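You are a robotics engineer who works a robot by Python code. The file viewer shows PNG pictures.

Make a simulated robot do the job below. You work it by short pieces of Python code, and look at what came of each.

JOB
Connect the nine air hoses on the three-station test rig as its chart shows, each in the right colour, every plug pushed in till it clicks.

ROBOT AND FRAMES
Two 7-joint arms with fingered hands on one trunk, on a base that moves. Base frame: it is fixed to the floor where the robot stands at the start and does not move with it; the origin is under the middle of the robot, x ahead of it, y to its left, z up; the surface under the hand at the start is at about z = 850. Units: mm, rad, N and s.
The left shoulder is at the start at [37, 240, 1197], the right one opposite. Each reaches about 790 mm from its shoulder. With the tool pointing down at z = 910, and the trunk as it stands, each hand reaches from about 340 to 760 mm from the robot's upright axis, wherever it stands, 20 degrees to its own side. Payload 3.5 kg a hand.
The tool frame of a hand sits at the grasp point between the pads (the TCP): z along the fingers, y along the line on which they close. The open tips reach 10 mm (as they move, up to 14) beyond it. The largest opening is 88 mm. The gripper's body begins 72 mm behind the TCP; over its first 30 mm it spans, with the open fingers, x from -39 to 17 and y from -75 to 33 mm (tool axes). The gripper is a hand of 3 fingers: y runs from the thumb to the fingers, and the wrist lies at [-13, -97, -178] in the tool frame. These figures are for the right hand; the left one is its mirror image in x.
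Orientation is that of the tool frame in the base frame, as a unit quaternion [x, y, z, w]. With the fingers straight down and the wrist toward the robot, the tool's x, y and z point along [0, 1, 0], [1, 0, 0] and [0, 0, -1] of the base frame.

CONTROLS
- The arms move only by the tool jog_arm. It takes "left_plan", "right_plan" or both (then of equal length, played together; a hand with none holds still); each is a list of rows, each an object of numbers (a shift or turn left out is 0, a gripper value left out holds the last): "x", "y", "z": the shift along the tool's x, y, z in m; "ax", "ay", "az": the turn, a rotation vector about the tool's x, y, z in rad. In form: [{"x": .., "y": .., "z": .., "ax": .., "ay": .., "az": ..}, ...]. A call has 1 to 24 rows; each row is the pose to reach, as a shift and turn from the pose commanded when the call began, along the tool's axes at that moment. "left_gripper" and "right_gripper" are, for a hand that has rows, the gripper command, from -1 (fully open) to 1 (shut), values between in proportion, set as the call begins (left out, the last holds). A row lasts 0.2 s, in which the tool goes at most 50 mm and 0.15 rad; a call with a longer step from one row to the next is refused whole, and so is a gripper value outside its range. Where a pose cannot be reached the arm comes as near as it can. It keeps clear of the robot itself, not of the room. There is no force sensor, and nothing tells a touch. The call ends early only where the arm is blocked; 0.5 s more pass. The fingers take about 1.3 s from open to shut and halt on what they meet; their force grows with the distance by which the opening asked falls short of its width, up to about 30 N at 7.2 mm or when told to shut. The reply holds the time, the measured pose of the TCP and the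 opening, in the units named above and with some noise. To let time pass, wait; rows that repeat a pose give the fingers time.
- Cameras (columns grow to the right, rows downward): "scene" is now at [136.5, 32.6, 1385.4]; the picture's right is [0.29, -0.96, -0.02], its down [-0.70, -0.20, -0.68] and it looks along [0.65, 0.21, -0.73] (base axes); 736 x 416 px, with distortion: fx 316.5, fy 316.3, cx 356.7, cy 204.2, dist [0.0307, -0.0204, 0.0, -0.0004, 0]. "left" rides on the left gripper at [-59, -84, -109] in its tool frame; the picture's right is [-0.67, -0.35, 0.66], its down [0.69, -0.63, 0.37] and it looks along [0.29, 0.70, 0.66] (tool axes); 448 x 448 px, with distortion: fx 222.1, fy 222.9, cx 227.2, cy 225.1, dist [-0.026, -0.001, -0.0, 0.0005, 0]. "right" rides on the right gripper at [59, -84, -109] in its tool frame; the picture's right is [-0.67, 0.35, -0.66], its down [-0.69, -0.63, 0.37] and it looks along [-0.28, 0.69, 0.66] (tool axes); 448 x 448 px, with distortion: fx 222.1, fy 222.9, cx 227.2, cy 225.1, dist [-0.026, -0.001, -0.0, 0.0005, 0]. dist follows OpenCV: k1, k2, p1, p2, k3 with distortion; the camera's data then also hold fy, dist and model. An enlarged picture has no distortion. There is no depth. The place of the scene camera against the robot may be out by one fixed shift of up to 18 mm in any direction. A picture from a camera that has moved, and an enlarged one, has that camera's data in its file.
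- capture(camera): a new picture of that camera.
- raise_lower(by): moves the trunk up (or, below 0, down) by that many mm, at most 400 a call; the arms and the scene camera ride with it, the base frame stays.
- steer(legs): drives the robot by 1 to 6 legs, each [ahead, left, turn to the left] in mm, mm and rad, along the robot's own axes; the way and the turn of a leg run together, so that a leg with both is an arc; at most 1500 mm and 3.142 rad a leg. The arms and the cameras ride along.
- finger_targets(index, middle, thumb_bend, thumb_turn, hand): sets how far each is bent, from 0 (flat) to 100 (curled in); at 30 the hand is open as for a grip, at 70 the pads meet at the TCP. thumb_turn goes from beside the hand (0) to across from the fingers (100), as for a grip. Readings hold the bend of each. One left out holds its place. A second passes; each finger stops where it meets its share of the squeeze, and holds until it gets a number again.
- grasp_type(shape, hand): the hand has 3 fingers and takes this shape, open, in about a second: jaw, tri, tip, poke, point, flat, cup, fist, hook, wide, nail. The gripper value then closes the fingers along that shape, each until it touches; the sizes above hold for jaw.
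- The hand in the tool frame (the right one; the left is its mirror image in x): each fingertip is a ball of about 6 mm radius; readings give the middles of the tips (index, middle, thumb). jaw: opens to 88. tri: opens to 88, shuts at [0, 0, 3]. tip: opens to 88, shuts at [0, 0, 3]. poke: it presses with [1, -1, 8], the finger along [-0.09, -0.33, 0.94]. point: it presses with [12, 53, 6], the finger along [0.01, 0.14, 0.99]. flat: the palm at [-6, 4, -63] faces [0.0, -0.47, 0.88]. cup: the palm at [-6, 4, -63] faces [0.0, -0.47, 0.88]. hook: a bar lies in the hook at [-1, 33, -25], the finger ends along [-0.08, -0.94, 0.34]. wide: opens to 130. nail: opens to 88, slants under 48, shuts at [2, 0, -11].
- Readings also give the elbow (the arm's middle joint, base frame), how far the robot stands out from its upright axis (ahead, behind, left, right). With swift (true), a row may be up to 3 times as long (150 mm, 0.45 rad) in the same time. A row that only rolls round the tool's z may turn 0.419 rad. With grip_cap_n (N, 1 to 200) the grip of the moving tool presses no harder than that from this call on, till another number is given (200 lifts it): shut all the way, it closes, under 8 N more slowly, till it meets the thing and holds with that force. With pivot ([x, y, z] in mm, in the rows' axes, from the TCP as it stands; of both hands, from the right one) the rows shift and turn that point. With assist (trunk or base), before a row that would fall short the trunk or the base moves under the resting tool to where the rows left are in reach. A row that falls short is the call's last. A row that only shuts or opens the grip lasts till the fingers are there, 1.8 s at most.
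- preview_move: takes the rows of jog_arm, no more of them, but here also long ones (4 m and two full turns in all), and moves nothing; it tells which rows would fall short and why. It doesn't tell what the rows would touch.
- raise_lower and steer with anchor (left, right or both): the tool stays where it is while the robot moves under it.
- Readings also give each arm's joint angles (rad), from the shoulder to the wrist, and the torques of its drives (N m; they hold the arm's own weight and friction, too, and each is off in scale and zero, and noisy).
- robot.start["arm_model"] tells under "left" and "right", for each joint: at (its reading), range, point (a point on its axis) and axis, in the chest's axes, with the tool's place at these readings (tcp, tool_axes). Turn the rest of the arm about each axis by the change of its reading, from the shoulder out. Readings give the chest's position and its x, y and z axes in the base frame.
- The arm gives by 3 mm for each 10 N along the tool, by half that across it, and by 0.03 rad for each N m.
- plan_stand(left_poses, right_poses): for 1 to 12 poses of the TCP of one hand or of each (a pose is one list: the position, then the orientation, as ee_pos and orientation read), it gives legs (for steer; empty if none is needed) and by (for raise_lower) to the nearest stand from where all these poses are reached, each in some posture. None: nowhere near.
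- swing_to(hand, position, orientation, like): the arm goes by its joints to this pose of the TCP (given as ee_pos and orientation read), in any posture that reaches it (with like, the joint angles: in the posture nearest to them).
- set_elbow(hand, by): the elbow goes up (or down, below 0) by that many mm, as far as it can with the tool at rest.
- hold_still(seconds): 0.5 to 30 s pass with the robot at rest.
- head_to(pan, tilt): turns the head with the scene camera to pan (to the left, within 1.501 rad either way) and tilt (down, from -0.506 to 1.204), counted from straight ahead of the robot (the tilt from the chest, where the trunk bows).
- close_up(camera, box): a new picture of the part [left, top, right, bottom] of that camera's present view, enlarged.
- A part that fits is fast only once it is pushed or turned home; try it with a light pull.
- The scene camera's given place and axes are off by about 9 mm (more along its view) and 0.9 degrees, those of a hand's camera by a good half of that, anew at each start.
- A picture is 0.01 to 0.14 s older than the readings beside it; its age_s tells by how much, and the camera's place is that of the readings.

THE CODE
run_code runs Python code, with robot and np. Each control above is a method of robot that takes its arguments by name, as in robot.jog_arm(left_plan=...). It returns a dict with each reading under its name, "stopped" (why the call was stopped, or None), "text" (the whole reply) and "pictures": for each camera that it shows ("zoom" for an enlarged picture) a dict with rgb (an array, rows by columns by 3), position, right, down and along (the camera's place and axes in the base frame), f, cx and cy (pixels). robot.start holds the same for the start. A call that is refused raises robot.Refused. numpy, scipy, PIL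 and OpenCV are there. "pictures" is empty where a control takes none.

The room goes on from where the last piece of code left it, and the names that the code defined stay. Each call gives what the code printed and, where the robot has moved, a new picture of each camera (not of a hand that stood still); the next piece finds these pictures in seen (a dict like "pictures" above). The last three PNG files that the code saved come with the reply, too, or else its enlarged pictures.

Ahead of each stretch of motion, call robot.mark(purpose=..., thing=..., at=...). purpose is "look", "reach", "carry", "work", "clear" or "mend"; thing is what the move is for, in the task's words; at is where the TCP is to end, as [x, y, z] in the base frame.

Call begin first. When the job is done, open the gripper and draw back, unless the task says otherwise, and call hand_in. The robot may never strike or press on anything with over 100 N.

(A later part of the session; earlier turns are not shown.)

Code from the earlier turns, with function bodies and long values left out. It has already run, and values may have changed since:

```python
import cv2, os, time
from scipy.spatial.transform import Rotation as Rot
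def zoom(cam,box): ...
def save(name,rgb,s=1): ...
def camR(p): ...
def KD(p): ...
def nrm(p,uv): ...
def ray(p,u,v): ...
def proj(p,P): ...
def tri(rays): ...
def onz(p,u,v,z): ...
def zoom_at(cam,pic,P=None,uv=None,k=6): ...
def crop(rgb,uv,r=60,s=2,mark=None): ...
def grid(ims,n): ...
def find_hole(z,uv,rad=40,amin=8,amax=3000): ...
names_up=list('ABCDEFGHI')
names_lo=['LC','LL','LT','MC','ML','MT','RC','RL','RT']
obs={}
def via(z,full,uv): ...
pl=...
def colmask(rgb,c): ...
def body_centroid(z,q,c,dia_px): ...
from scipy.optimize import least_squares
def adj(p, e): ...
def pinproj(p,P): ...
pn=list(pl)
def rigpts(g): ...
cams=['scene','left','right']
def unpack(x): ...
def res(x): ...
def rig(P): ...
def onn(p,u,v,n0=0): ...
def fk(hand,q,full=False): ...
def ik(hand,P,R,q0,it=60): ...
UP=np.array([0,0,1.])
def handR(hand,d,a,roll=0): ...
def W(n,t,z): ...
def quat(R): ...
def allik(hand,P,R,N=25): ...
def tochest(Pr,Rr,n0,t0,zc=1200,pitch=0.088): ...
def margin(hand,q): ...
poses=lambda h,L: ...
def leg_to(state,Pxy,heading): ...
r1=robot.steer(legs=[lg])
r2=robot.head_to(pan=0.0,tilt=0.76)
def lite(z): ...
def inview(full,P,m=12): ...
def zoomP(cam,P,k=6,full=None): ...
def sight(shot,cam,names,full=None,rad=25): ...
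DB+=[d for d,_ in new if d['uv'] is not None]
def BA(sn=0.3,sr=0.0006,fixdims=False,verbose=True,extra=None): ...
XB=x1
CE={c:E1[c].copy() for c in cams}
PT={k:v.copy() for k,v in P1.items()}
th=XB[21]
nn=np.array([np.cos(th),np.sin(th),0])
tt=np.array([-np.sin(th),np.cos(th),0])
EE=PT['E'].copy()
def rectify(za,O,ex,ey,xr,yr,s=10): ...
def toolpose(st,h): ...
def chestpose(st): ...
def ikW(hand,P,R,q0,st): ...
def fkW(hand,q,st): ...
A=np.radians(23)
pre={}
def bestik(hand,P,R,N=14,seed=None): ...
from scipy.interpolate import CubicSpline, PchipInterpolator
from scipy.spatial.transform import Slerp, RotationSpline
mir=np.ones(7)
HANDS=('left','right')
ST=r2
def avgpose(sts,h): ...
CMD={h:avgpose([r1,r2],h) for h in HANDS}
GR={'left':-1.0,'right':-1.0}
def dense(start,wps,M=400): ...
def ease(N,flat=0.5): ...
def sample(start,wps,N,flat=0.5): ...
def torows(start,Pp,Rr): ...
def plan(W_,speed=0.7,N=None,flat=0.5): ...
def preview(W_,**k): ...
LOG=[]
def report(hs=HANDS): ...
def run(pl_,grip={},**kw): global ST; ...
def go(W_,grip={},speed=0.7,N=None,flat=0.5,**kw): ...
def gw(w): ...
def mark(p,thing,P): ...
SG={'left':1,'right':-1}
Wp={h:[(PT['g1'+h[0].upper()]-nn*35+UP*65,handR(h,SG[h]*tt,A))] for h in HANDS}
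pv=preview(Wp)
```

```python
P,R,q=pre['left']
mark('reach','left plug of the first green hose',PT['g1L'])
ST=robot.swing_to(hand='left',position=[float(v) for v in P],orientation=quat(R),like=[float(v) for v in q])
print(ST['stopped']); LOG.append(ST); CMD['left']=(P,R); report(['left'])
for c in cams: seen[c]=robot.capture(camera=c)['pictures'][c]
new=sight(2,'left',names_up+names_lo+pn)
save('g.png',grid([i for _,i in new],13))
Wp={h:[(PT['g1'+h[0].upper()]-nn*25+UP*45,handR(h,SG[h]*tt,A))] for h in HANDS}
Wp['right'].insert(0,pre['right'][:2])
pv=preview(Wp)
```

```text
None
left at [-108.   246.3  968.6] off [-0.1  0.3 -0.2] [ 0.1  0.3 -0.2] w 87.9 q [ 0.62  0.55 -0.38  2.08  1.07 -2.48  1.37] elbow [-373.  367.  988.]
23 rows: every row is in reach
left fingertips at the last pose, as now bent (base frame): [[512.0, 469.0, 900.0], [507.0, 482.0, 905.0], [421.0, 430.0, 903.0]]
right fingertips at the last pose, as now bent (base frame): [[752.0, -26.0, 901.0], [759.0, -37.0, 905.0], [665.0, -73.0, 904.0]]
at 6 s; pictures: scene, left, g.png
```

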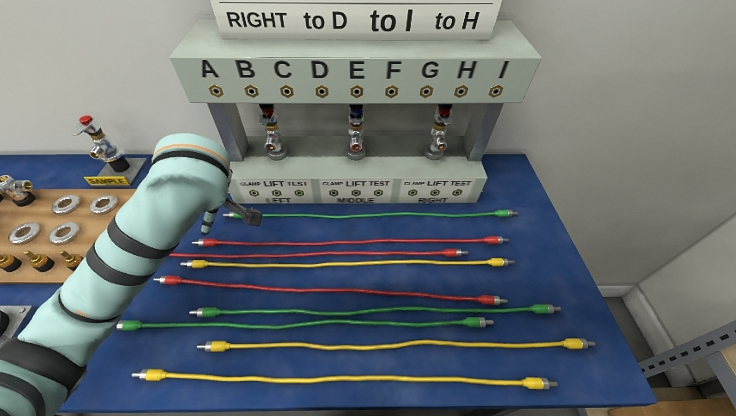

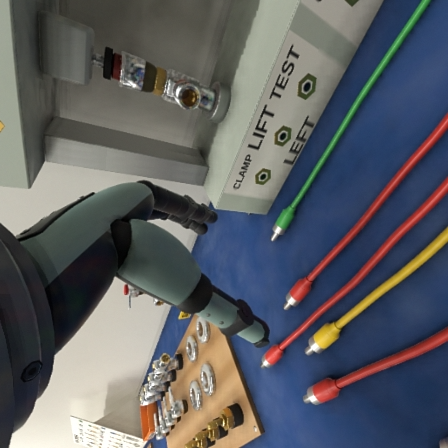

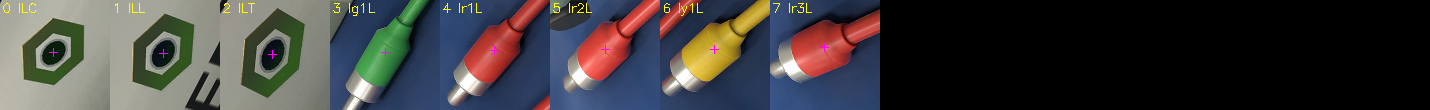

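```python
DB+=[d for d,_ in new if d['uv'] is not None and d['name'] not in pl]
mark('reach','both plugs of the first green hose',PT['g1R'])
go(Wp,grip={'left':gw(30),'right':gw(30)})
for h in HANDS: print(ST[h+'_fingertips'],ST[h+'_bend'])
print(ST['chest position'])
```

```text
left at [-62.7 246.9 904. ] off [0.2 0.9 0.2] [ 0.1  0.3 -0.2] w 28.2 q [ 0.65  0.61 -0.55  1.82  0.81 -2.02  1.21] elbow [-366.  377. 1002.]
right at [ -61.8 -310.4  904. ] off [-0.4  1.   0.2] [ 0.2  0.3 -0.2] w 29.0 q [ 1.51  1.13 -1.84  1.84  1.04 -1.28  1.68] elbow [-313. -435. 1240.]
[[-4.6, 21.3, 3.9], [9.0, 20.9, 3.0], [0.0, -21.2, 3.4]] [56.0, 56.0, 58.0, 100.0]
[[5.0, 20.4, 2.5], [-9.3, 21.2, 4.3], [-0.2, -22.3, 3.6]] [56.0, 56.0, 57.0, 100.0]
[93.5, 1.3, 1200.5]
at 12 s; pictures: scene, right, left
```

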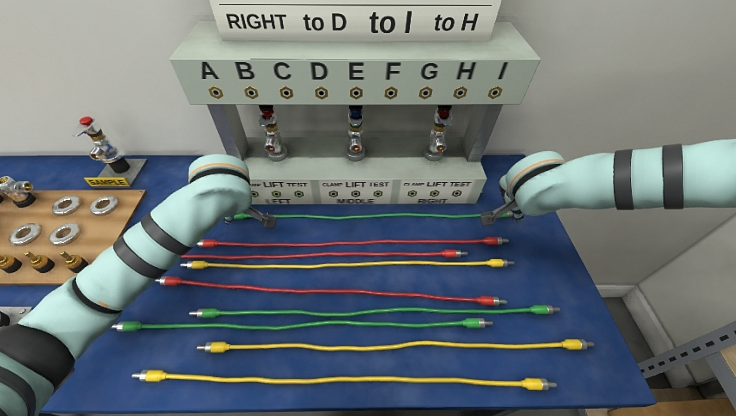

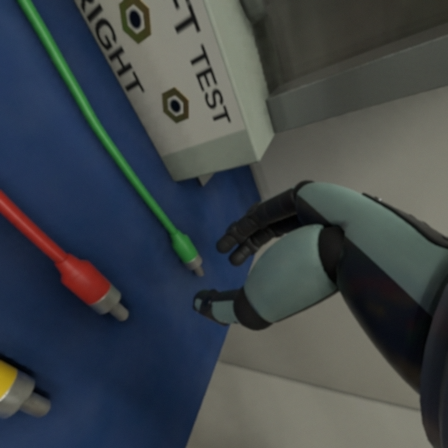

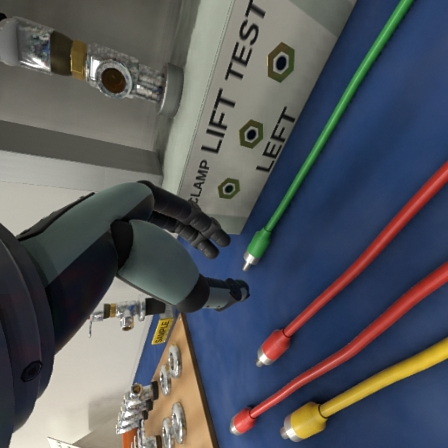

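```python
from scipy.ndimage import map_coordinates
from scipy.spatial import ConvexHull
MD=dict(rb=7.45,rp=3.3,Lp=15.0,sc=-8.8,sb=-27.3)
SREF=-20.5
def perp(d):
    a_=np.cross(d,[0,0,1.]) if abs(d[2])<0.9 else np.cross(d,[1.,0,0]); a_/=np.linalg.norm(a_); return a_,np.cross(d,a_)
def contour(cam,O,d,md=MD):
    """O: centre of the collar's front face. returns 3D points, 2D outward normals, kinds"""
    C=cam['position']; v=C-O; vp=v-d*(v@d); D=np.linalg.norm(vp); e1=vp/D; e2=np.cross(d,e1)
    ring=lambda s_,r_,ph:O+d*s_+r_*(np.outer(np.cos(ph),e1)+np.outer(np.sin(ph),e2))
    X=[];Tn=[];K=[];In=[]
    def side(ss,r_,k):
        p0=np.arccos(r_/D)
        for sg in (1,-1):
            for s_ in ss: X.append(ring(s_,r_,[sg*p0])[0]);Tn.append(d);K.append(k);In.append(O+d*s_)
    side(np.linspace(md['sb']+1,md['sc']-1,14),md['rb'],'body')
    side(np.linspace(md['sc']+1,-1.2,6),md['rb'],'collar')
    side(np.linspace(1,md['Lp']-3,12),md['rp'],'pin')
    ph=np.linspace(-1.3,1.3,19)
    for p_,x in zip(ph,ring(md['sc'],md['rb'],ph)): X.append(x);Tn.append(-np.sin(p_)*e1+np.cos(p_)*e2);K.append('joint');In.append(x-d*2)
    behind=(v@d)<0
    ph=np.linspace(-1.3,1.3,15)+(0 if behind else np.pi)
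    for p_,x in zip(ph,ring(-0.15,md['rb']-0.15,ph)): X.append(x);Tn.append(-np.sin(p_)*e1+np.cos(p_)*e2);K.append('rim');In.append(x-d*2)
    X=np.array(X); uv=pinproj(cam,X); tn=pinproj(cam,X+0.1*np.array(Tn))-uv; nr=np.c_[tn[:,1],-tn[:,0]]; nr/=np.linalg.norm(nr,axis=1)[:,None]
    nr*=np.sign(np.sum(nr*(uv-pinproj(cam,np.array(In))),1))[:,None]
    ph=np.linspace(0,2*np.pi,72,endpoint=False); rr=2.2
    tipc=np.concatenate([ring(md['Lp']-rr+rr*np.sin(a_),md['rp']-rr+rr*np.cos(a_),ph) for a_ in np.linspace(0,np.pi/2,8)]); tu=pinproj(cam,tipc)
    ax=pinproj(cam,O+d*15)-pinproj(cam,O+d*10); a0=np.arctan2(ax[1],ax[0])
    for a_ in np.linspace(-1.2,1.2,11)+a0:
        m=np.array([np.cos(a_),np.sin(a_)]); i=np.argmax(tu@m); X=np.r_[X,tipc[i:i+1]]; nr=np.r_[nr,[m]]; K.append('tip')
    K=np.array(K); uv=pinproj(cam,X); keep=np.ones(len(K),bool)
    bu=pinproj(cam,np.r_[ring(0,md['rb'],ph),ring(md['sb'],md['rb'],ph)]); eq=ConvexHull(bu).equations
    sc=cam['f']/((O-C)@cam['along'])
    if behind: keep&=~(np.isin(K,['pin','tip'])&((uv@eq[:,:2].T+eq[:,2]).max(1)<0.7*sc))
    else:
        eq=ConvexHull(np.r_[tu,pinproj(cam,ring(0,md['rp'],ph))]).equations
        keep&=~((K=='rim')&((uv@eq[:,:2].T+eq[:,2]).max(1)<0.7*sc))
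    return X[keep],nr[keep],K[keep],sc
def edges(cam,O,d,col,rng_mm,md=MD,kinds=None):
    if '_f' not in cam['_c']: cam['_c']['_f']=cv2.GaussianBlur(cam['rgb'].astype(np.float32),(0,0),1.0)
    im=cam['_c']['_f']; X,nr,K,sc=contour(cam,O,d,md); uv=pinproj(cam,X)
    R_=max(3,rng_mm*sc); w=max(2,int(round(0.45*sc))); ts=np.arange(-int(R_)-2*w,int(R_)+2*w+1.0)
    pts=uv[:,None]+ts[None,:,None]*nr[:,None]; tg=np.c_[-nr[:,1],nr[:,0]]
    prof=np.mean([np.stack([map_coordinates(im[...,c],[pts[...,1]+k*tg[:,1:],pts[...,0]+k*tg[:,:1]],order=1,cval=np.nan) for c in range(3)],-1) for k in (-2,0,2)],0)
    cm=colmask(np.nan_to_num(prof),col); out=[]
    for i in range(len(X)):
        if kinds is not None and K[i] not in kinds: continue
        p=prof[i]
        if np.isnan(p).any(): continue
        g=np.linalg.norm(np.gradient(p,axis=0),axis=1); j=np.arange(2*w,len(ts)-2*w)
        if K[i] in('body','joint'):
            ch=p/(p.sum(1,keepdims=True)+30); g=np.linalg.norm(np.gradient(ch,axis=0),axis=1)*300+0.5*g
            ok=cm[i,j-w]&~cm[i,j+w]
        else:
            pi_=p[j-w]; ok=~cm[i,j-w]&(pi_.mean(1)>38)&(pi_[:,2]<1.45*pi_[:,0]+6)
            ch=p/(p.sum(1,keepdims=True)+30); g=np.linalg.norm(np.gradient(ch,axis=0),axis=1)*300+0.5*g
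        pk=(g[j]>=g[j-1])&(g[j]>=g[j+1])&ok&(g[j]>1.5)
        if not pk.any(): continue
        s_=np.where(pk,np.sqrt(g[j])*np.exp(-0.5*(ts[j]/(0.8*R_))**2),0); b=j[np.argmax(s_)]
        den=g[b-1]-2*g[b]+g[b+1]; t_=ts[b]+(0.5*(g[b-1]-g[b+1])/den if den<0 else 0)
        out.append((X[i],nr[i],uv[i]+t_*nr[i],K[i]))
    return out,sc
def fitplug(views,O,d,col,prior=None,rngs=(3,2,1.2,0.7,0.5),md=MD,kinds=None):
    """views: adjusted zoom pictures (same frame). prior(O,d)->residuals"""
    O=np.array(O,float); d=np.array(d,float)/np.linalg.norm(d)
    for v in views: v['_c']={}
    for rg in rngs:
        Es=[edges(v,O,d,col,rg,md,kinds) for v in views]; a_,b_=perp(d); M=O+d*-10
        def pose(x):
            R=Rot.from_rotvec(a_*x[3]+b_*x[4]).as_matrix(); return R,M+x[:3]
        def f(x,k=None):
            R,M2=pose(x); out=[]
            for v,(E_,sc) in zip(views,Es):
                if not E_: continue
                X=(np.array([e[0] for e in E_])-M)@R.T+M2
                r_=np.sum((pinproj(v,X)-np.array([e[2] for e in E_]))*np.array([e[1] for e in E_]),1)/sc
                out.append(r_)
            r_=np.concatenate(out) if out else np.zeros(0)
            if k: return r_
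            c=max(0.1,rg*0.22); r_=np.sign(r_)*c*np.sqrt(np.log1p((r_/c)**2))/0.25
            pr=prior(M2+R@d*10,R@d) if prior else np.r_[x[:3]/10,x[3:]/0.2]
            return np.r_[r_,pr,x[:3]/30,x[3:]/1.0]
        so=least_squares(f,np.zeros(5),x_scale=[1,1,1,.03,.03]); R,M2=pose(so.x); d=R@d; O=M2+d*10
    r_=f(so.x,1); info=dict(n=len(r_),inl=int((abs(r_)<0.2).sum()),med=float(np.median(abs(r_))) if len(r_) else 9,E=Es,r=r_)
    return O,d,info
def overlay(v,O,d,E=None,r=32,size=330,extra=[]):
    X,nr,K,sc=contour(v,O,d); c=pinproj(v,O+d*-8); s_=size/2/(r*sc); im=crop(v['rgb'],c,r*sc,s_)
    tf=lambda u:tuple(int(round(a_)) for a_ in (np.array(u)-c+r*sc)*s_)
    for u in pinproj(v,X): cv2.circle(im,tf(u),1,(255,0,255),-1)
    if E:
        for e in E: cv2.circle(im,tf(e[2]),0,(255,255,255),-1)
    for P in extra: cv2.drawMarker(im,tf(pinproj(v,P)),(0,255,255),cv2.MARKER_CROSS,9,1)
    return im
PD={n:(tt if n[-1]=='L' else -tt).copy() for n in pn}
def level(O,d): return np.array([d[2]/0.01])
ims=[]; fits={}
for cam,n in (('left','g1L'),('left','r1L'),('left','r2L'),('left','y1L'),('right','g1R'),('right','r1R')):
    k=6 if n[0]=='g' else 4
    z=zoomP(cam,PT[n]+PD[n]*10,k=k); v=adj(z,CE[cam])
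    O,d,info=fitplug([v],PT[n]-PD[n]*SREF,PD[n],n[0],prior=lambda O,d:np.array([d[2]/0.01,(O[2]-858.8)/5]))
    print(cam,n,rig(O+d*SREF),rig(PT[n]),np.degrees(np.arcsin(d@nn)).round(1),info['n'],info['inl'],round(info['med'],3))
    ks=np.array([e[3] for e in info['E'][0][0]]); print('    ',{k:round(float(np.median(info['r'][ks==k])),2) for k in set(ks)})
    ims.append(overlay(v,O,d,info['E'][0][0],size=420)); fits[cam,n]=(z,v,O,d)
save('g.png',grid(ims,3))
```

```text
left g1L [-37.42 245.99 858.08] [-37.91 246.02 858.8 ] -0.7 81 69 0.032
     {np.str_('rim'): -0.22, np.str_('body'): 0.0, np.str_('collar'): 0.08, np.str_('joint'): 0.05, np.str_('pin'): 0.01, np.str_('tip'): -0.03}
left r1L [-106.39  286.96  858.47] [-107.19  288.02  858.8 ] -0.3 84 70 0.029
     {np.str_('rim'): -0.27, np.str_('body'): 0.01, np.str_('collar'): 0.27, np.str_('joint'): 0.03, np.str_('pin'): -0.03, np.str_('tip'): -0.01}
left r2L [-132.49  375.99  857.76] [-133.8   376.98  858.8 ] -0.1 73 63 0.027
     {np.str_('body'): 0.01, np.str_('rim'): -0.27, np.str_('collar'): 0.11, np.str_('joint'): 0.02, np.str_('tip'): -0.01}
left y1L [-153.55  291.64  859.32] [-154.79  293.8   858.8 ] -0.1 83 74 0.033
     {np.str_('rim'): -0.21, np.str_('body'): -0.01, np.str_('collar'): 0.16, np.str_('joint'): 0.02, np.str_('pin'): -0.03, np.str_('tip'): -0.05}
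right g1R [ -37.06 -309.66  858.23] [ -36.41 -311.43  858.8 ] -0.3 80 68 0.036
     {np.str_('rim'): -0.29, np.str_('body'): 0.01, np.str_('collar'): 0.11, np.str_('joint'): 0.03, np.str_('pin'): -0.04, np.str_('tip'): -0.01}
right r1R [-105.08 -268.18  858.66] [-104.97 -269.34  858.8 ] 0.3 86 68 0.029
     {np.str_('rim'): -0.31, np.str_('body'): 0.02, np.str_('collar'): 0.24, np.str_('joint'): 0.03, np.str_('pin'): -0.02, np.str_('tip'): -0.01}
at 12 s; pictures: g.png
```

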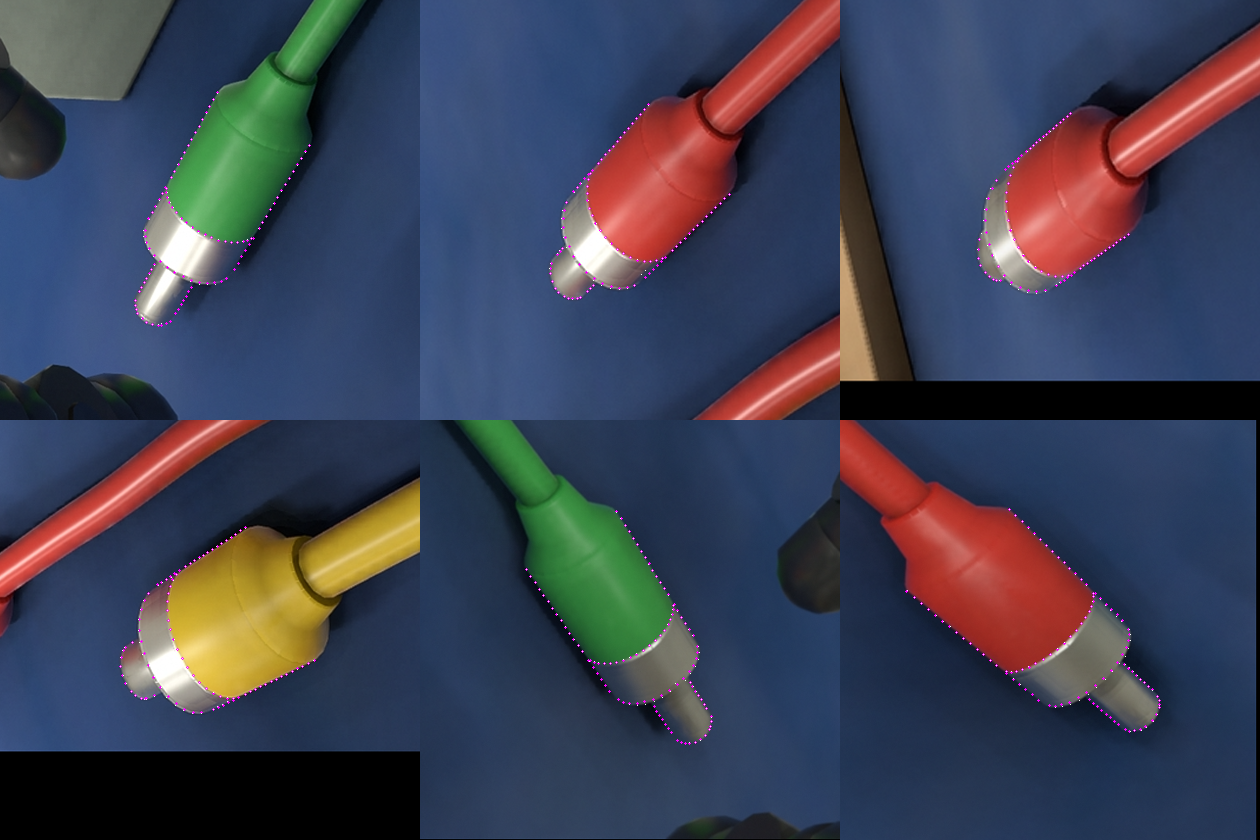

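```python
MD.update(sc=-9.1,Lp=14.7,sb=-27.6); SREF=-20.8
def plug_obs(z,cam,n,shot):
    v=adj(z,CE[cam]); zt=XB[28]
    O,d,info=fitplug([v],PT[n]-PD[n]*SREF,PD[n],n[0],prior=lambda O,d:np.array([d[2]/0.01,(O[2]-zt)/1.0]))
    ok=info['inl']>=45
    im=overlay(v,O,d,size=150,r=28); cv2.putText(im,'%s%s %d'%(cam[0],n,info['inl']),(2,12),0,0.42,(255,255,0))
    return dict(cam=cam,shot=shot,name=n,pic=lite(z),uv=pinproj(v,O+d*SREF) if ok else None,d=d),im
DB=[d for d in DB if d['name'] not in pl]
ims=[]
for (c,n),(z,uv,q) in obs.items():
    if n in pl:
        d_,im=plug_obs(z,c,n,0); ims.append(im)
        if d_['uv'] is not None: DB.append(d_)
for c in cams:
    for n in pn:
        if not inview(adj(seen[c],CE[c]),PT[n],25): continue
        k=6 if c=='scene' or np.linalg.norm(PT[n]-seen[c]['position'])>180 else 4
        d_,im=plug_obs(zoomP(c,PT[n]+PD[n]*10,k),c,n,3); ims.append(im)
        if d_['uv'] is not None: DB.append(d_)
save('g.png',grid(ims,10))
new=[]
for c in cams: new+=sight(3,c,names_up+names_lo)
save('h.png',grid([i for _,i in new],13))
```

```text
at 12 s; pictures: g.png, h.png
```

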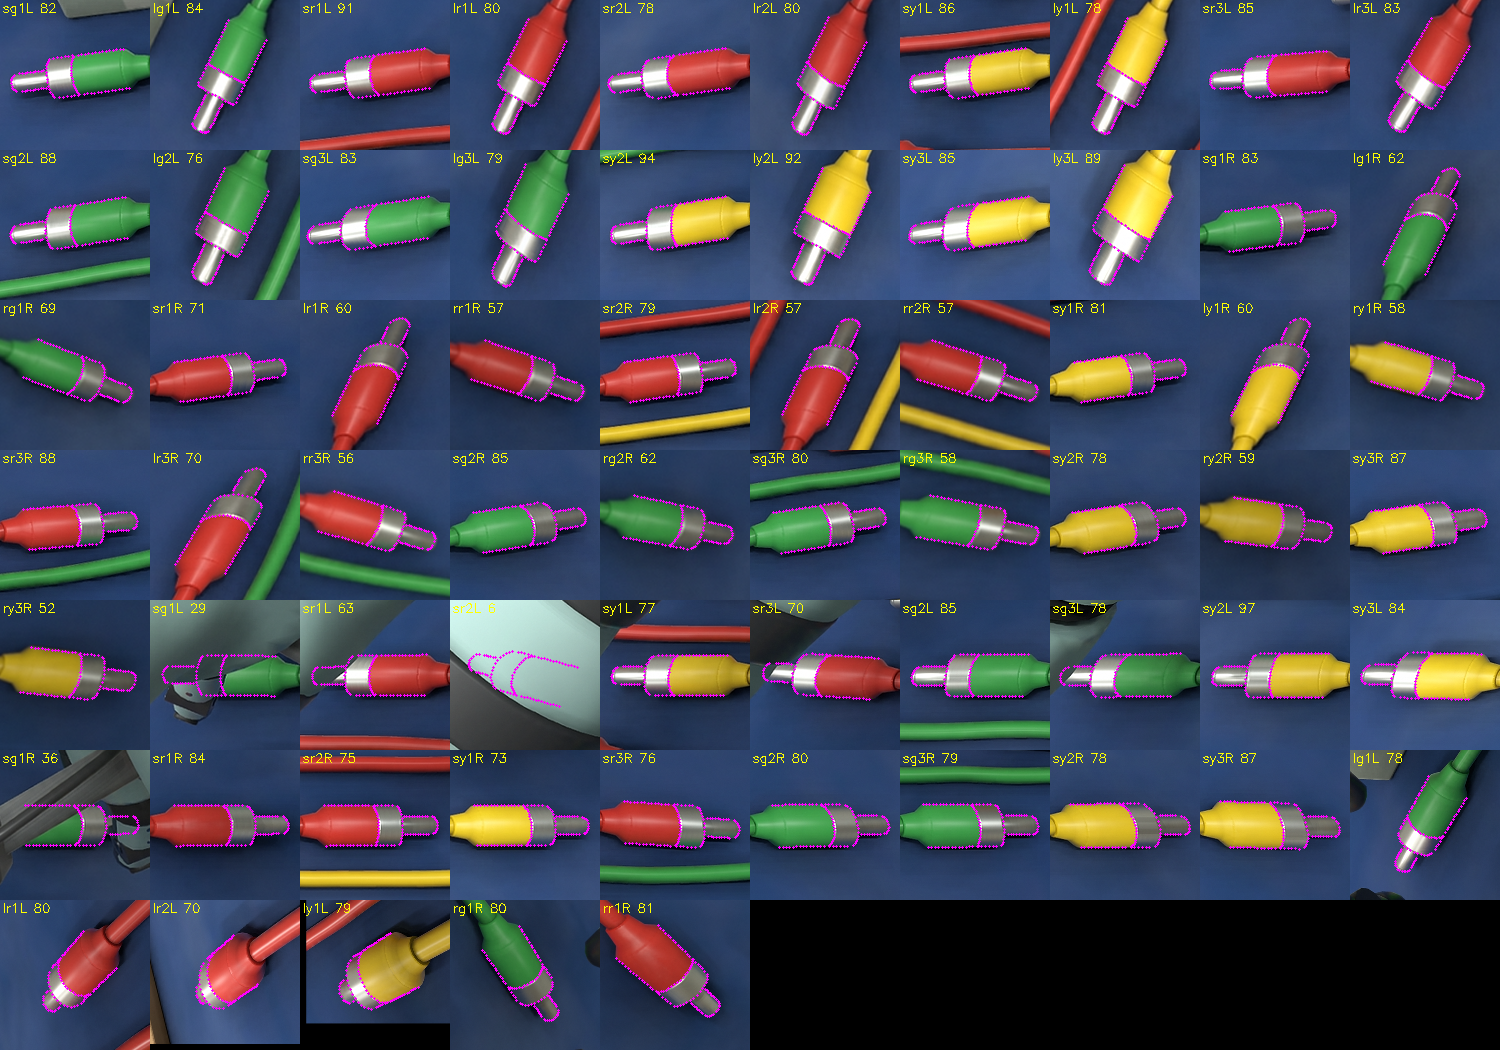

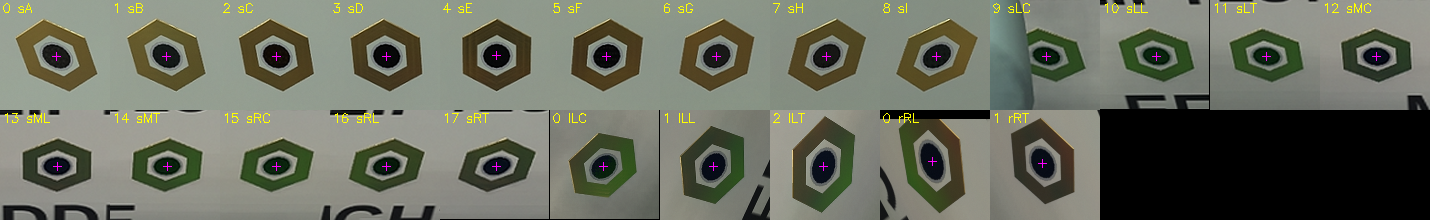

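```python
DB+=[d for d,_ in new if d['uv'] is not None]
def setcal(x,E,P):
    global XB,CE,th,nn,tt,EE
    XB=x; CE={c:E[c].copy() for c in cams}; PT.update({k:v.copy() for k,v in P.items()})
    th=XB[21]; nn=np.array([np.cos(th),np.sin(th),0]); tt=np.array([-np.sin(th),np.cos(th),0]); EE=PT['E'].copy()
setcal(*BA(sn=0.5,sr=0.001,fixdims=True))
for n in pn:
    ds=[d['d'] for d in DB if d['name']==n]; v=np.mean(ds,0); v[2]=0; PD[n]=v/np.linalg.norm(v); print(n,rig(PT[n]),round(np.degrees(np.arcsin(PD[n]@nn)),1))
ims=[]
for h in HANDS:
    T,R=toolpose(ST,h); tips=T+np.array(ST[h+'_fingertips'])@R.T
    z=zoomP(h,T+R@[0,12,-15],k=3); za=adj(z,CE[h]); im=z['rgb'].copy()
    for tp in tips:
        u=pinproj(za,tp); rr=6*za['f']/((tp-za['position'])@za['along']); cv2.circle(im,(int(u[0]),int(u[1])),int(rr),(255,0,255),1)
    ims.append(im)
    sx=-5 if h=='left' else 5
    im=rectify(za,T+R@[sx,0,0],R[:,1],R[:,2],(-40,60),(-80,20),4.48)
    im=np.clip(im.astype(float)*1.8,0,255).astype(np.uint8)
    for k in range(-40,60,10): cv2.line(im,(int((k+40)*4.48),0),(int((k+40)*4.48),447),(255,255,0),1) if k in(0,30,40,50) else None
    for k in range(-80,20,20): cv2.line(im,(0,int((k+80)*4.48)),(447,int((k+80)*4.48)),(255,255,0),1)
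    ims.append(im)
save('g.png',grid(ims,2))
```

```text
rms 0.4125653523484827 cost 34.93542634415885
scene [-4.69  3.86 -8.7 ] [-0.89  0.42 -0.05] +- [0.95 1.19 1.17] [0.05 0.07 0.07]
left [ 6.31  0.21 -9.41] [-0.07 -0.21  0.21] +- [1.05 0.95 1.03] [0.08 0.05 0.07]
right [ 1.89 -0.29  4.08] [0.67 0.11 0.62] +- [1.04 1.02 1.18] [0.08 0.06 0.07]
[ 629.04  257.07 1120.88    0.45   55.     -0.      0.    884.91  170.     48.    856.14] 25.748451941107433 +- [1.09 0.94 1.09 0.   0.02 0.02 0.02 1.1  0.02 0.02 1.14]
('left', 0) [-0.15 -0.1  -0.31] [ 0.03 -0.04  0.02]
('left', 1) [-0.13 -0.13  0.67] [-0.03  0.01 -0.04]
('left', 2) [ 0.08  0.77 -0.82] [-0.02  0.01  0.02]
('left', 3) [ 0.31 -0.41  0.26] [0.01 0.01 0.01]
('right', 0) [-0.2  -0.2  -0.27] [ 0.03 -0.05 -0.01]
('right', 1) [ 0.06  0.26 -0.15] [-0.    0.03  0.04]
('right', 3) [ 0.17 -0.06  0.55] [-0.01  0.02 -0.01]
('scene', 0) [ 0.51  0.31 -0.48] [-0.01  0.02 -0.  ]
('scene', 1) [-0.29 -0.15  0.25] [-0.   -0.01  0.  ]
('scene', 3) [-0.19 -0.13  0.17] [ 0.   -0.01  0.  ]
g1L [-36.29 246.45 856.14] -0.4
r1L [-105.79  288.45  856.14] -0.3
r2L [-132.32  377.32  856.14] -0.0
y1L [-153.59  294.34  856.14] -0.0
r3L [-186.86  331.34  856.14] 4.3
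g2L [-246.58  246.76  856.14] -0.2
g3L [-267.07  368.23  856.14] -0.0
y2L [-301.59  216.93  856.14] -0.0
y3L [-340.99  300.46  856.14] 1.6
g1R [ -34.76 -311.68  856.14] -0.2
r1R [-103.52 -269.83  856.14] 0.0
r2R [-132.5  -181.02  856.14] -0.2
y1R [-153.7  -264.27  856.14] -0.2
r3R [-228.45 -225.48  856.14] -4.4
g2R [-245.04 -311.75  856.14] 0.2
g3R [-267.32 -190.27  856.14] -0.0
y2R [-302.09 -341.75  856.14] 0.1
y3R [-357.36 -258.    856.14] -1.7
at 12 s; pictures: g.png
```

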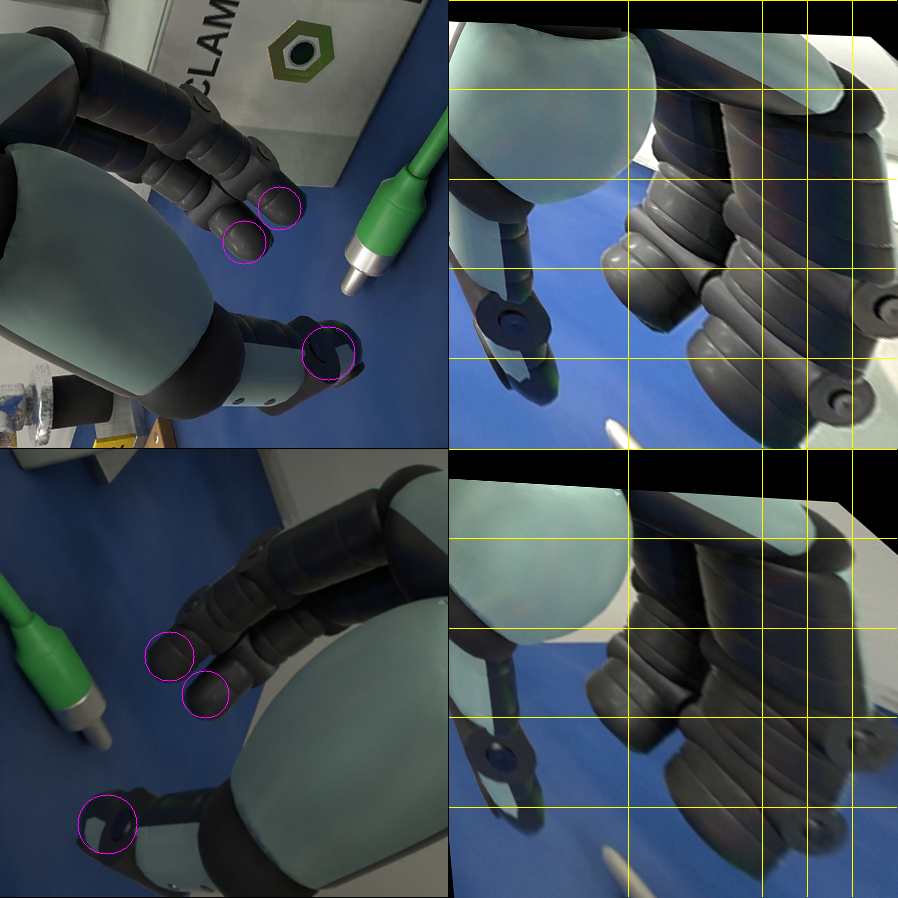

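```python
def grasp_pose(h,P,d,a=None,roll=0,dn=0,dz=0):
    a=A if a is None else a
    R=handR(h,d,a,roll)
    return P+d*0.5+UP*(6+3.5*np.cos(a)+5*np.sin(a)+0.3-7.45+dz)+nn*dn,R
gL=grasp_pose('left',PT['g1L'],PD['g1L'],roll=-np.radians(3),dn=-2.5); gRr=grasp_pose('right',PT['g1R'],PD['g1R'],dn=-0.5)
print('left z axis (rig)',np.array([nn,tt,UP])@gL[1][:,2])
Wp={h:[(g[0]+UP*22,g[1]),g] for h,g in (('left',gL),('right',gRr))}
assert (gL[1][:,2]@nn)>0
go(Wp,grip={'left':gw(24),'right':gw(25.5)},N=8)
def look_plug(h,O,d,col,prior=None,k=5,**kw):
    z=zoomP(h,O-d*8,k); v=adj(z,CE[h]); O,d,info=fitplug([v],O,d,col,prior=prior,**kw); return O,d,info,v
ims=[]
for h in HANDS:
    n='g1'+h[0].upper(); O,d,info,v=look_plug(h,PT[n]-PD[n]*SREF,PD[n],'g')
    T,R=toolpose(ST,h); tips=T+np.array(ST[h+'_fingertips'])@R.T
    print(h,rig(O+d*SREF),'in tool',(O+d*SREF-T)@R,d@R,info['inl'],'tips',rig(tips).round(1).tolist())
    ims.append(overlay(v,O,d,size=448,extra=tips))
save('g.png',grid(ims,2))
```

```text
left z axis (rig) [ 0.05  0.39 -0.92]
left at [-44.5 247.6 863.7] off [-5.7  0.7  3.5] [-0.2 -1.6  0. ] w 25.2 q [ 0.64  0.61 -0.64  1.69  0.6  -1.75  1.2 ] elbow [-366.  380.  997.]
right at [ -37.7 -312.1  862.2] off [-2.4  0.1  2. ] [ 0.  -0.3  0.1] w 25.8 q [ 1.44  1.02 -1.85  1.64  0.96 -1.17  1.65] elbow [-295. -414. 1202.]
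left [-40.81 248.81 857.99] in tool [-1.27  3.21  5.96] [0.66 0.41 0.63] 27 tips [[-25.7, 244.9, 861.0], [-28.0, 257.3, 866.4], [-62.3, 247.8, 860.0]]
right [ -35.78 -314.66  857.29] in tool [-0.44  1.86  5.53] [-0.59  0.45  0.67] 35 tips [[-19.7, -308.9, 857.7], [-19.7, -321.1, 863.5], [-56.5, -312.7, 859.6]]
at 15 s; pictures: scene, right, left, g.png
```

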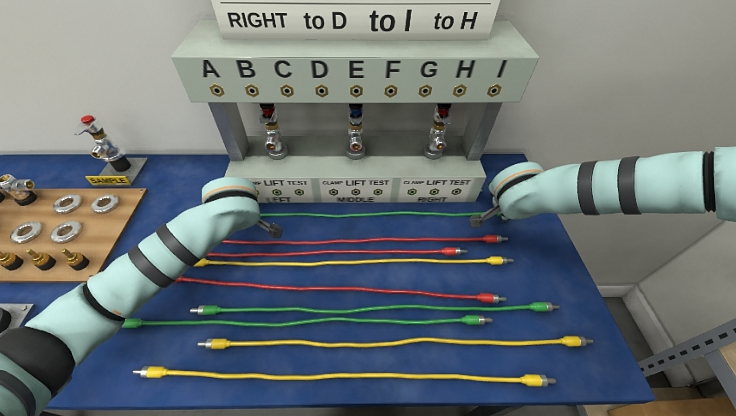

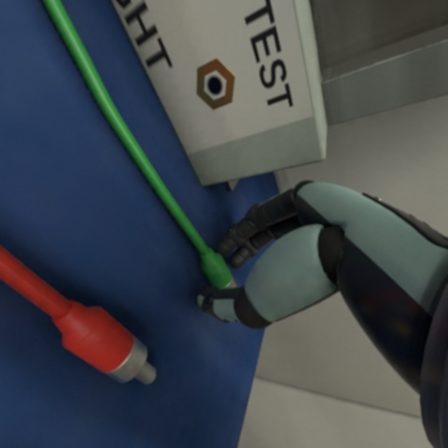

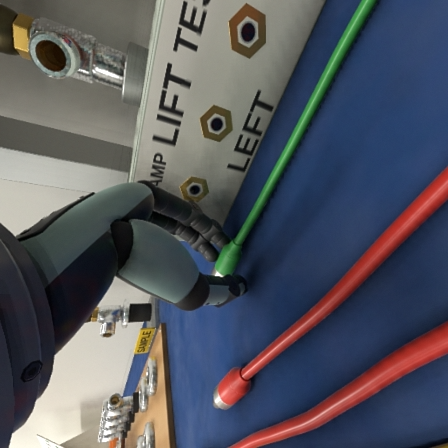

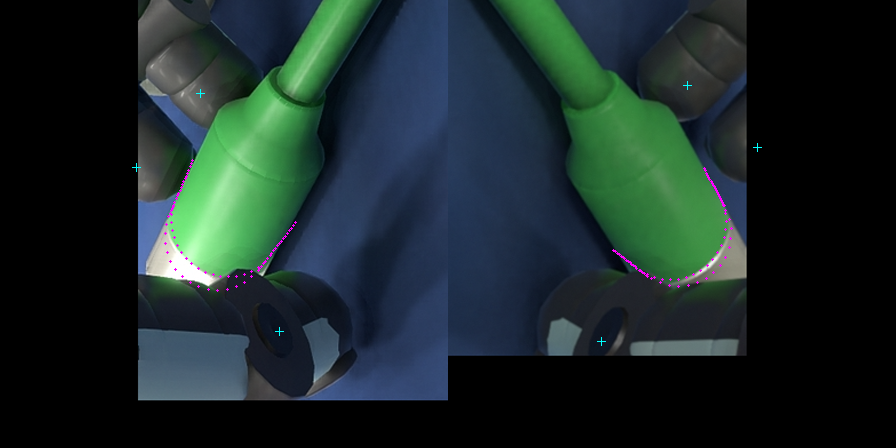

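```python
for s_ in LOG[-2:]:
    print(s_['clock'],s_['chest position'],s_['chest axes'][0],s_['left_joint torques'],s_['right_joint torques'],s_['left_bend'],s_['left_fingertips'],s_['right_fingertips'])
for h in HANDS:
    p=seen[h]; off=np.array([59 if h=='right' else -59,-84,-109.]); print(h,rig(p['position']),rig(CMD[h][0]+CMD[h][1]@off))
a1=zoom('left',[110,150,260,300])['rgb']; a2=zoom('right',[190,150,340,300])['rgb']
save('g.png',np.clip(grid([a1,a2],2)*1.4,0,255),1.4)
z=zoom('scene',[190,160,310,240]); z2=zoom('scene',[440,160,560,240]); save('h.png',grid([z['rgb'],z2['rgb']],2))
```

```text
11.8 [93.5, 1.3, 1200.5] [0.8992, 0.4284, -0.0882] [11.23, 4.59, 4.11, 3.35, -0.31, 0.01, 0.03] [13.59, 4.85, 5.47, -0.59, -0.32, -0.12, 0.04] [56.0, 56.0, 58.0, 100.0] [[-4.6, 21.3, 3.9], [9.0, 20.9, 3.0], [0.0, -21.2, 3.4]] [[5.0, 20.4, 2.5], [-9.3, 21.2, 4.3], [-0.2, -22.3, 3.6]]
14.5 [88.4, -2.3, 1198.9] [0.8995, 0.4287, -0.0848] [15.38, 3.94, 5.56, 1.7, -1.0, 1.43, 0.0] [13.29, 3.64, 4.95, -0.72, -0.22, 0.1, 0.1] [59.0, 60.0, 58.0, 100.0] [[-4.3, 18.5, 2.8], [9.3, 16.7, 2.4], [-0.6, -18.1, 2.2]] [[4.8, 17.9, 3.0], [-8.7, 18.0, 2.4], [0.4, -18.9, 2.6]]
left [-133.43  150.22  933.5 ] [-126.    149.4   932.94]
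right [-120.37 -214.25  937.6 ] [-118.97 -215.04  937.44]
at 15 s; pictures: g.png, h.png
```

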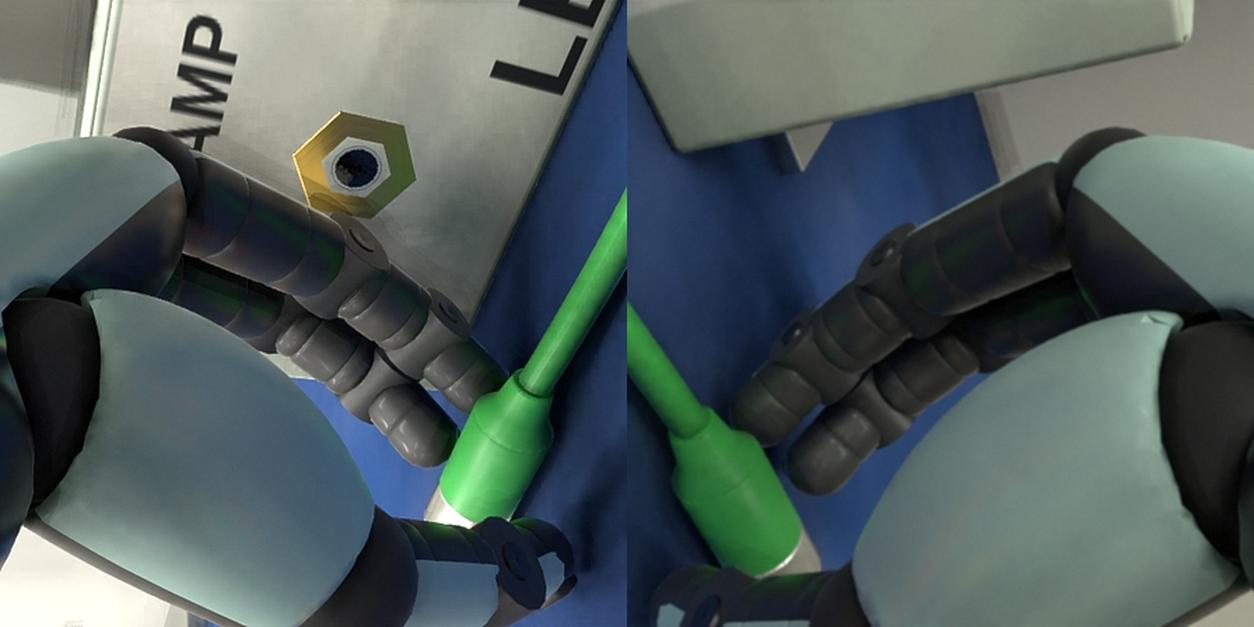

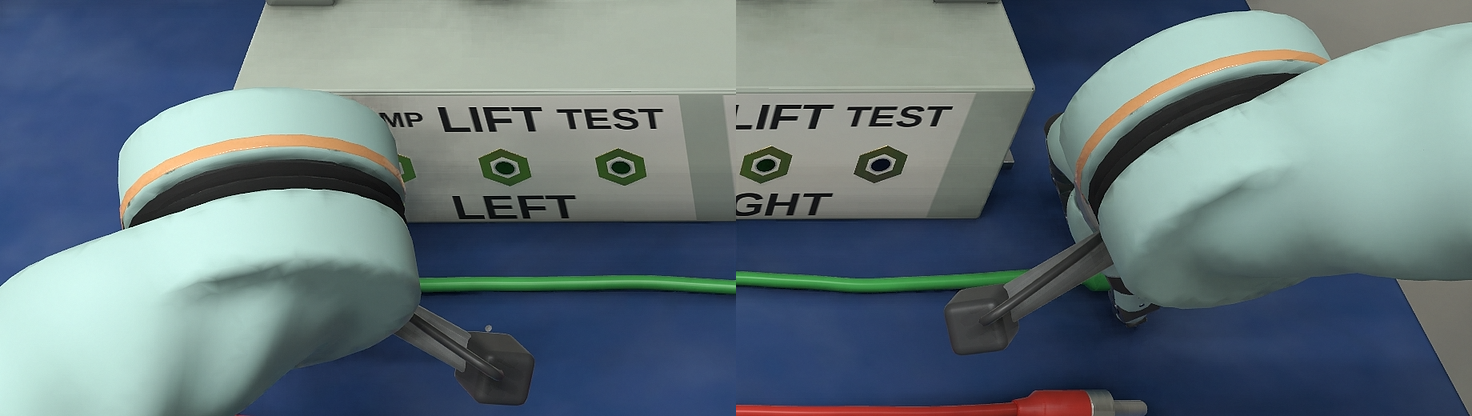

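```python
ims=[]
for key in (('left','g1L'),('left','r1L'),('right','r1R')):
    z,v,O,d=fits[key]; O,d,info=fitplug([v],O,d,key[1][0],rngs=(0.7,0.5),prior=level); fits[key]=(z,v,O,d)
    sc=v['f']/((O-v['position'])@v['along']); c=pinproj(v,O-d*30); r=13; s_=480/2/(r*sc); im=crop(v['rgb'],c,r*sc,s_)
    a_,b_=perp(d); ph=np.linspace(0,2*np.pi,48)
    for s1,r1_ in ((-27.6,7.45),(-30.8,4.8),(-36.6,3.75)):
        for u in pinproj(v,O+d*s1+r1_*(np.outer(np.cos(ph),a_)+np.outer(np.sin(ph),b_))): cv2.circle(im,tuple(int(round(x)) for x in (u-c+r*sc)*s_),0,(255,255,255),-1)
    ims.append(im)
save('g.png',grid(ims,3))
```

```text
at 15 s; pictures: g.png
```

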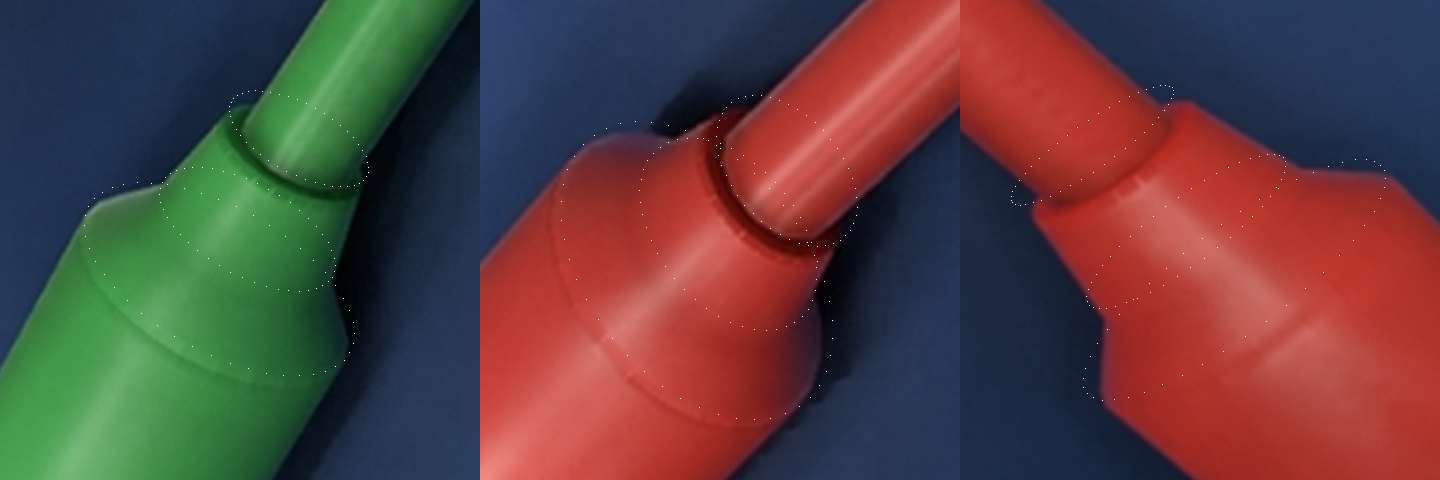

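```python
MD.update(sb=-27.0,s2=-30.0,r2=4.75,s3=-35.9,r3=3.72)
_contour0=contour
def contour(cam,O,d,md=MD):
    X,nr,K,sc=_contour0(cam,O,d,md)
    C=cam['position']; v=C-O; vd=v@d; vp=v-d*vd; D=np.linalg.norm(vp); e1=vp/D; e2=np.cross(d,e1)
    ring=lambda s_,r_,ph:O+d*s_+r_*(np.outer(np.cos(ph),e1)+np.outer(np.sin(ph),e2))
    ph=np.linspace(0,2*np.pi,180,endpoint=False)
    hull=lambda *rs:ConvexHull(pinproj(cam,np.concatenate([ring(a_,b_,ph) for a_,b_ in rs]))).equations
    out=lambda eq,u:(u@eq[:,:2].T+eq[:,2]).max(1)
    hb=hull((0,md['rb']),(md['sb'],md['rb']),(md['s2'],md['r2'])); ht=hull((md['s2'],md['r2']),(md['s3'],md['r3'])); hh=hull((md['s3'],3.1),(md['s3']-12,3.6))
    X2=[];T2=[];K2=[];I2=[]
    for k,(sa,ra,sb_,rb_,n_) in dict(shoulder=(md['sb'],md['rb'],md['s2'],md['r2'],7),taper=(md['s2'],md['r2'],md['s3'],md['r3'],8)).items():
        sl=(rb_-ra)/(sb_-sa); c=(ra+sl*(vd-sa))/D
        if abs(c)<0.97:
            for sg in (1,-1):
                p0=[sg*np.arccos(c)]; Xa=ring(sa,ra,p0)[0]; Xb=ring(sb_,rb_,p0)[0]
                for u in np.linspace(0.12,0.88,n_): X2.append(Xa+(Xb-Xa)*u);T2.append(Xb-Xa);K2.append(k);I2.append(O+d*(sa+(sb_-sa)*u+1))
        if k=='shoulder' and vd<md['sb']:
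            pe=np.arccos(np.clip(c,-1,1))
            for p_ in np.arange(np.pi/2+0.1,pe-0.05,0.14):
                for sg in (1,-1): X2.append(ring(sa,ra,[sg*p_])[0]);T2.append(-np.sin(sg*p_)*e1+np.cos(p_)*e2);K2.append('corner');I2.append(O+d*sa)
    if X2:
        X2=np.array(X2);K2=np.array(K2); uv=pinproj(cam,X2); tn=pinproj(cam,X2+0.01*np.array(T2))-uv; n2=np.c_[tn[:,1],-tn[:,0]]; n2/=np.linalg.norm(n2,axis=1)[:,None]
        n2*=np.sign(np.sum(n2*(uv-pinproj(cam,np.array(I2))),1))[:,None]
        keep=np.where(K2=='taper',out(hb,uv)>0.4*sc,(out(ht,uv)>0.4*sc)&(out(hh,uv)>0.4*sc))
        X=np.r_[X,X2[keep]];nr=np.r_[nr,n2[keep]];K=np.r_[K,K2[keep]]
    return X,nr,K,sc
COLK=('body','joint','shoulder','taper','corner')
def edges(cam,O,d,col,rng_mm,md=MD,kinds=None):
    if '_f' not in cam['_c']: cam['_c']['_f']=cv2.GaussianBlur(cam['rgb'].astype(np.float32),(0,0),1.0)
    im=cam['_c']['_f']; X,nr,K,sc=contour(cam,O,d,md); uv=pinproj(cam,X)
    R_=max(3,rng_mm*sc); w=max(2,int(round(0.45*sc))); ts=np.arange(-int(R_)-2*w,int(R_)+2*w+1.0)
    pts=uv[:,None]+ts[None,:,None]*nr[:,None]; tg=np.c_[-nr[:,1],nr[:,0]]
    prof=np.mean([np.stack([map_coordinates(im[...,c],[pts[...,1]+k*tg[:,1:],pts[...,0]+k*tg[:,:1]],order=1,cval=np.nan) for c in range(3)],-1) for k in (-1.5,0,1.5)],0)
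    cm=colmask(np.nan_to_num(prof),col); out=[]
    for i in range(len(X)):
        if kinds is not None and K[i] not in kinds: continue
        p=prof[i]
        if np.isnan(p).any(): continue
        g=np.linalg.norm(np.gradient(p,axis=0),axis=1); j=np.arange(2*w,len(ts)-2*w)
        if K[i] in COLK:
            ok=cm[i,j-w]&~cm[i,j+w]
            if K[i]=='joint': ok&=p[j+w].mean(1)>45
        else:
            pi_=p[j-w]; ok=~cm[i,j-w]&(pi_.mean(1)>38)&(pi_[:,2]<1.45*pi_[:,0]+6)
        if K[i]=='joint':
            ch=p/(p.sum(1,keepdims=True)+30); g=np.linalg.norm(np.gradient(ch,axis=0),axis=1)*300+0.3*g
        pk=(g[j]>=g[j-1])&(g[j]>=g[j+1])&ok&(g[j]>1.5)
        if not pk.any(): continue
        s_=np.where(pk,np.sqrt(g[j])*np.exp(-0.5*(ts[j]/(0.8*R_))**2),0); b=j[np.argmax(s_)]
        den=g[b-1]-2*g[b]+g[b+1]; t_=ts[b]+(0.5*(g[b-1]-g[b+1])/den if den<0 else 0)
        out.append((X[i],nr[i],uv[i]+t_*nr[i],K[i]))
    return out,sc
def bykind(info):
    ks=np.array([e[3] for E_,_ in info['E'] for e in E_]); return {str(k):(int((ks==k).sum()),round(float(np.median(info['r'][ks==k])),2)) for k in sorted(set(ks))}
for key,(z,v,O,d) in fits.items():
    O,d,info=fitplug([v],O,d,key[1][0],rngs=(0.7,0.5),prior=level)
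    O2,d2,i2=fitplug([v],O,d,key[1][0],rngs=(1,0.7,0.5),kinds=COLK)
    print(key,rig(O).round(1),bykind(info),'\n    rear-only tip err',(O2+d2*15-O-d*15).round(2),np.degrees(d2-d).round(1))
ims=[]
for h in HANDS:
    n='g1'+h[0].upper(); O,d,info,v=look_plug(h,PT[n]-PD[n]*SREF,PD[n],'g',k=4,kinds=COLK,rngs=(6,4,3,2,1.2,0.7,0.5),prior=lambda O,d:np.array([d[2]/0.01,(O[2]-856.1)/1]))
    T,R=toolpose(ST,h); tips=T+np.array(ST[h+'_fingertips'])@R.T
    print(h,rig(O+d*SREF),'in tool',(O+d*SREF-T)@R,d@R,info['inl'],bykind(info))
    ims.append(overlay(v,O,d,size=448,extra=tips))
save('g.png',grid(ims,2))
```

```text
('left', 'g1L') [-36.5 266.9 857.7] {'body': (28, 0.01), 'collar': (5, 0.08), 'corner': (3, 0.08), 'joint': (18, 0.03), 'pin': (6, 0.21), 'rim': (13, -0.04), 'shoulder': (6, -0.02), 'taper': (13, -0.08), 'tip': (9, -0.01)} 
    rear-only tip err [ 0.19 -0.01  0.2 ] [0.3 0.2 0.2]
('left', 'r1L') [-105.4  308.6  857.8] {'body': (28, 0.02), 'collar': (4, 0.16), 'corner': (1, 0.22), 'joint': (18, 0.01), 'pin': (4, -0.05), 'rim': (15, -0.15), 'taper': (7, -0.14), 'tip': (11, -0.0)} 
    rear-only tip err [-0.35  0.01  0.9 ] [-0.6 -0.4  2.1]
('left', 'r2L') [-131.7  397.7  857.4] {'body': (28, 0.01), 'collar': (3, 0.08), 'corner': (3, 0.12), 'joint': (19, 0.03), 'rim': (15, -0.19), 'tip': (8, -0.02)} 
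    rear-only tip err [ 0.03  0.3  -0.7 ] [ 0.2  0.1 -1.1]
('left', 'y1L') [-152.8  313.8  858.3] {'body': (28, 0.01), 'collar': (8, 0.06), 'corner': (2, 0.14), 'joint': (19, 0.03), 'pin': (2, -0.04), 'rim': (15, -0.09), 'taper': (4, -0.1), 'tip': (11, -0.06)} 
    rear-only tip err [0.03 0.   0.56] [0.  0.  1.2]
('right', 'g1R') [ -35.2 -331.9  857.2] {'body': (28, -0.01), 'collar': (5, 0.08), 'corner': (6, 0.09), 'joint': (17, 0.06), 'pin': (7, 0.06), 'rim': (13, -0.08), 'shoulder': (10, 0.0), 'taper': (14, -0.14), 'tip': (8, -0.01)} 
    rear-only tip err [ 0.13 -0.01  0.21] [-0.  -0.   0.6]
('right', 'r1R') [-103.7 -289.9  857.9] {'body': (28, 0.01), 'collar': (7, 0.23), 'corner': (2, 0.17), 'joint': (18, 0.08), 'pin': (8, -0.02), 'rim': (15, -0.06), 'shoulder': (12, 0.05), 'taper': (15, -0.14), 'tip': (10, -0.02)} 
    rear-only tip err [ 0.06 -0.07 -0.06] [-0.1 -0.   0.4]
left [-38.82 246.2  856.67] in tool [-4.26  5.06  6.3 ] [ 0.92 -0.02  0.39] 46 {'body': (22, 0.01), 'corner': (4, 0.09), 'joint': (14, -0.01), 'shoulder': (3, -0.04), 'taper': (11, -0.14)}
right [ -34.37 -310.32  855.98] in tool [4.07 3.26 5.05] [-0.92  0.    0.39] 59 {'body': (28, -0.0), 'corner': (4, 0.15), 'joint': (13, 0.02), 'shoulder': (4, 0.13), 'taper': (12, -0.13)}
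at 15 s; pictures: g.png
```

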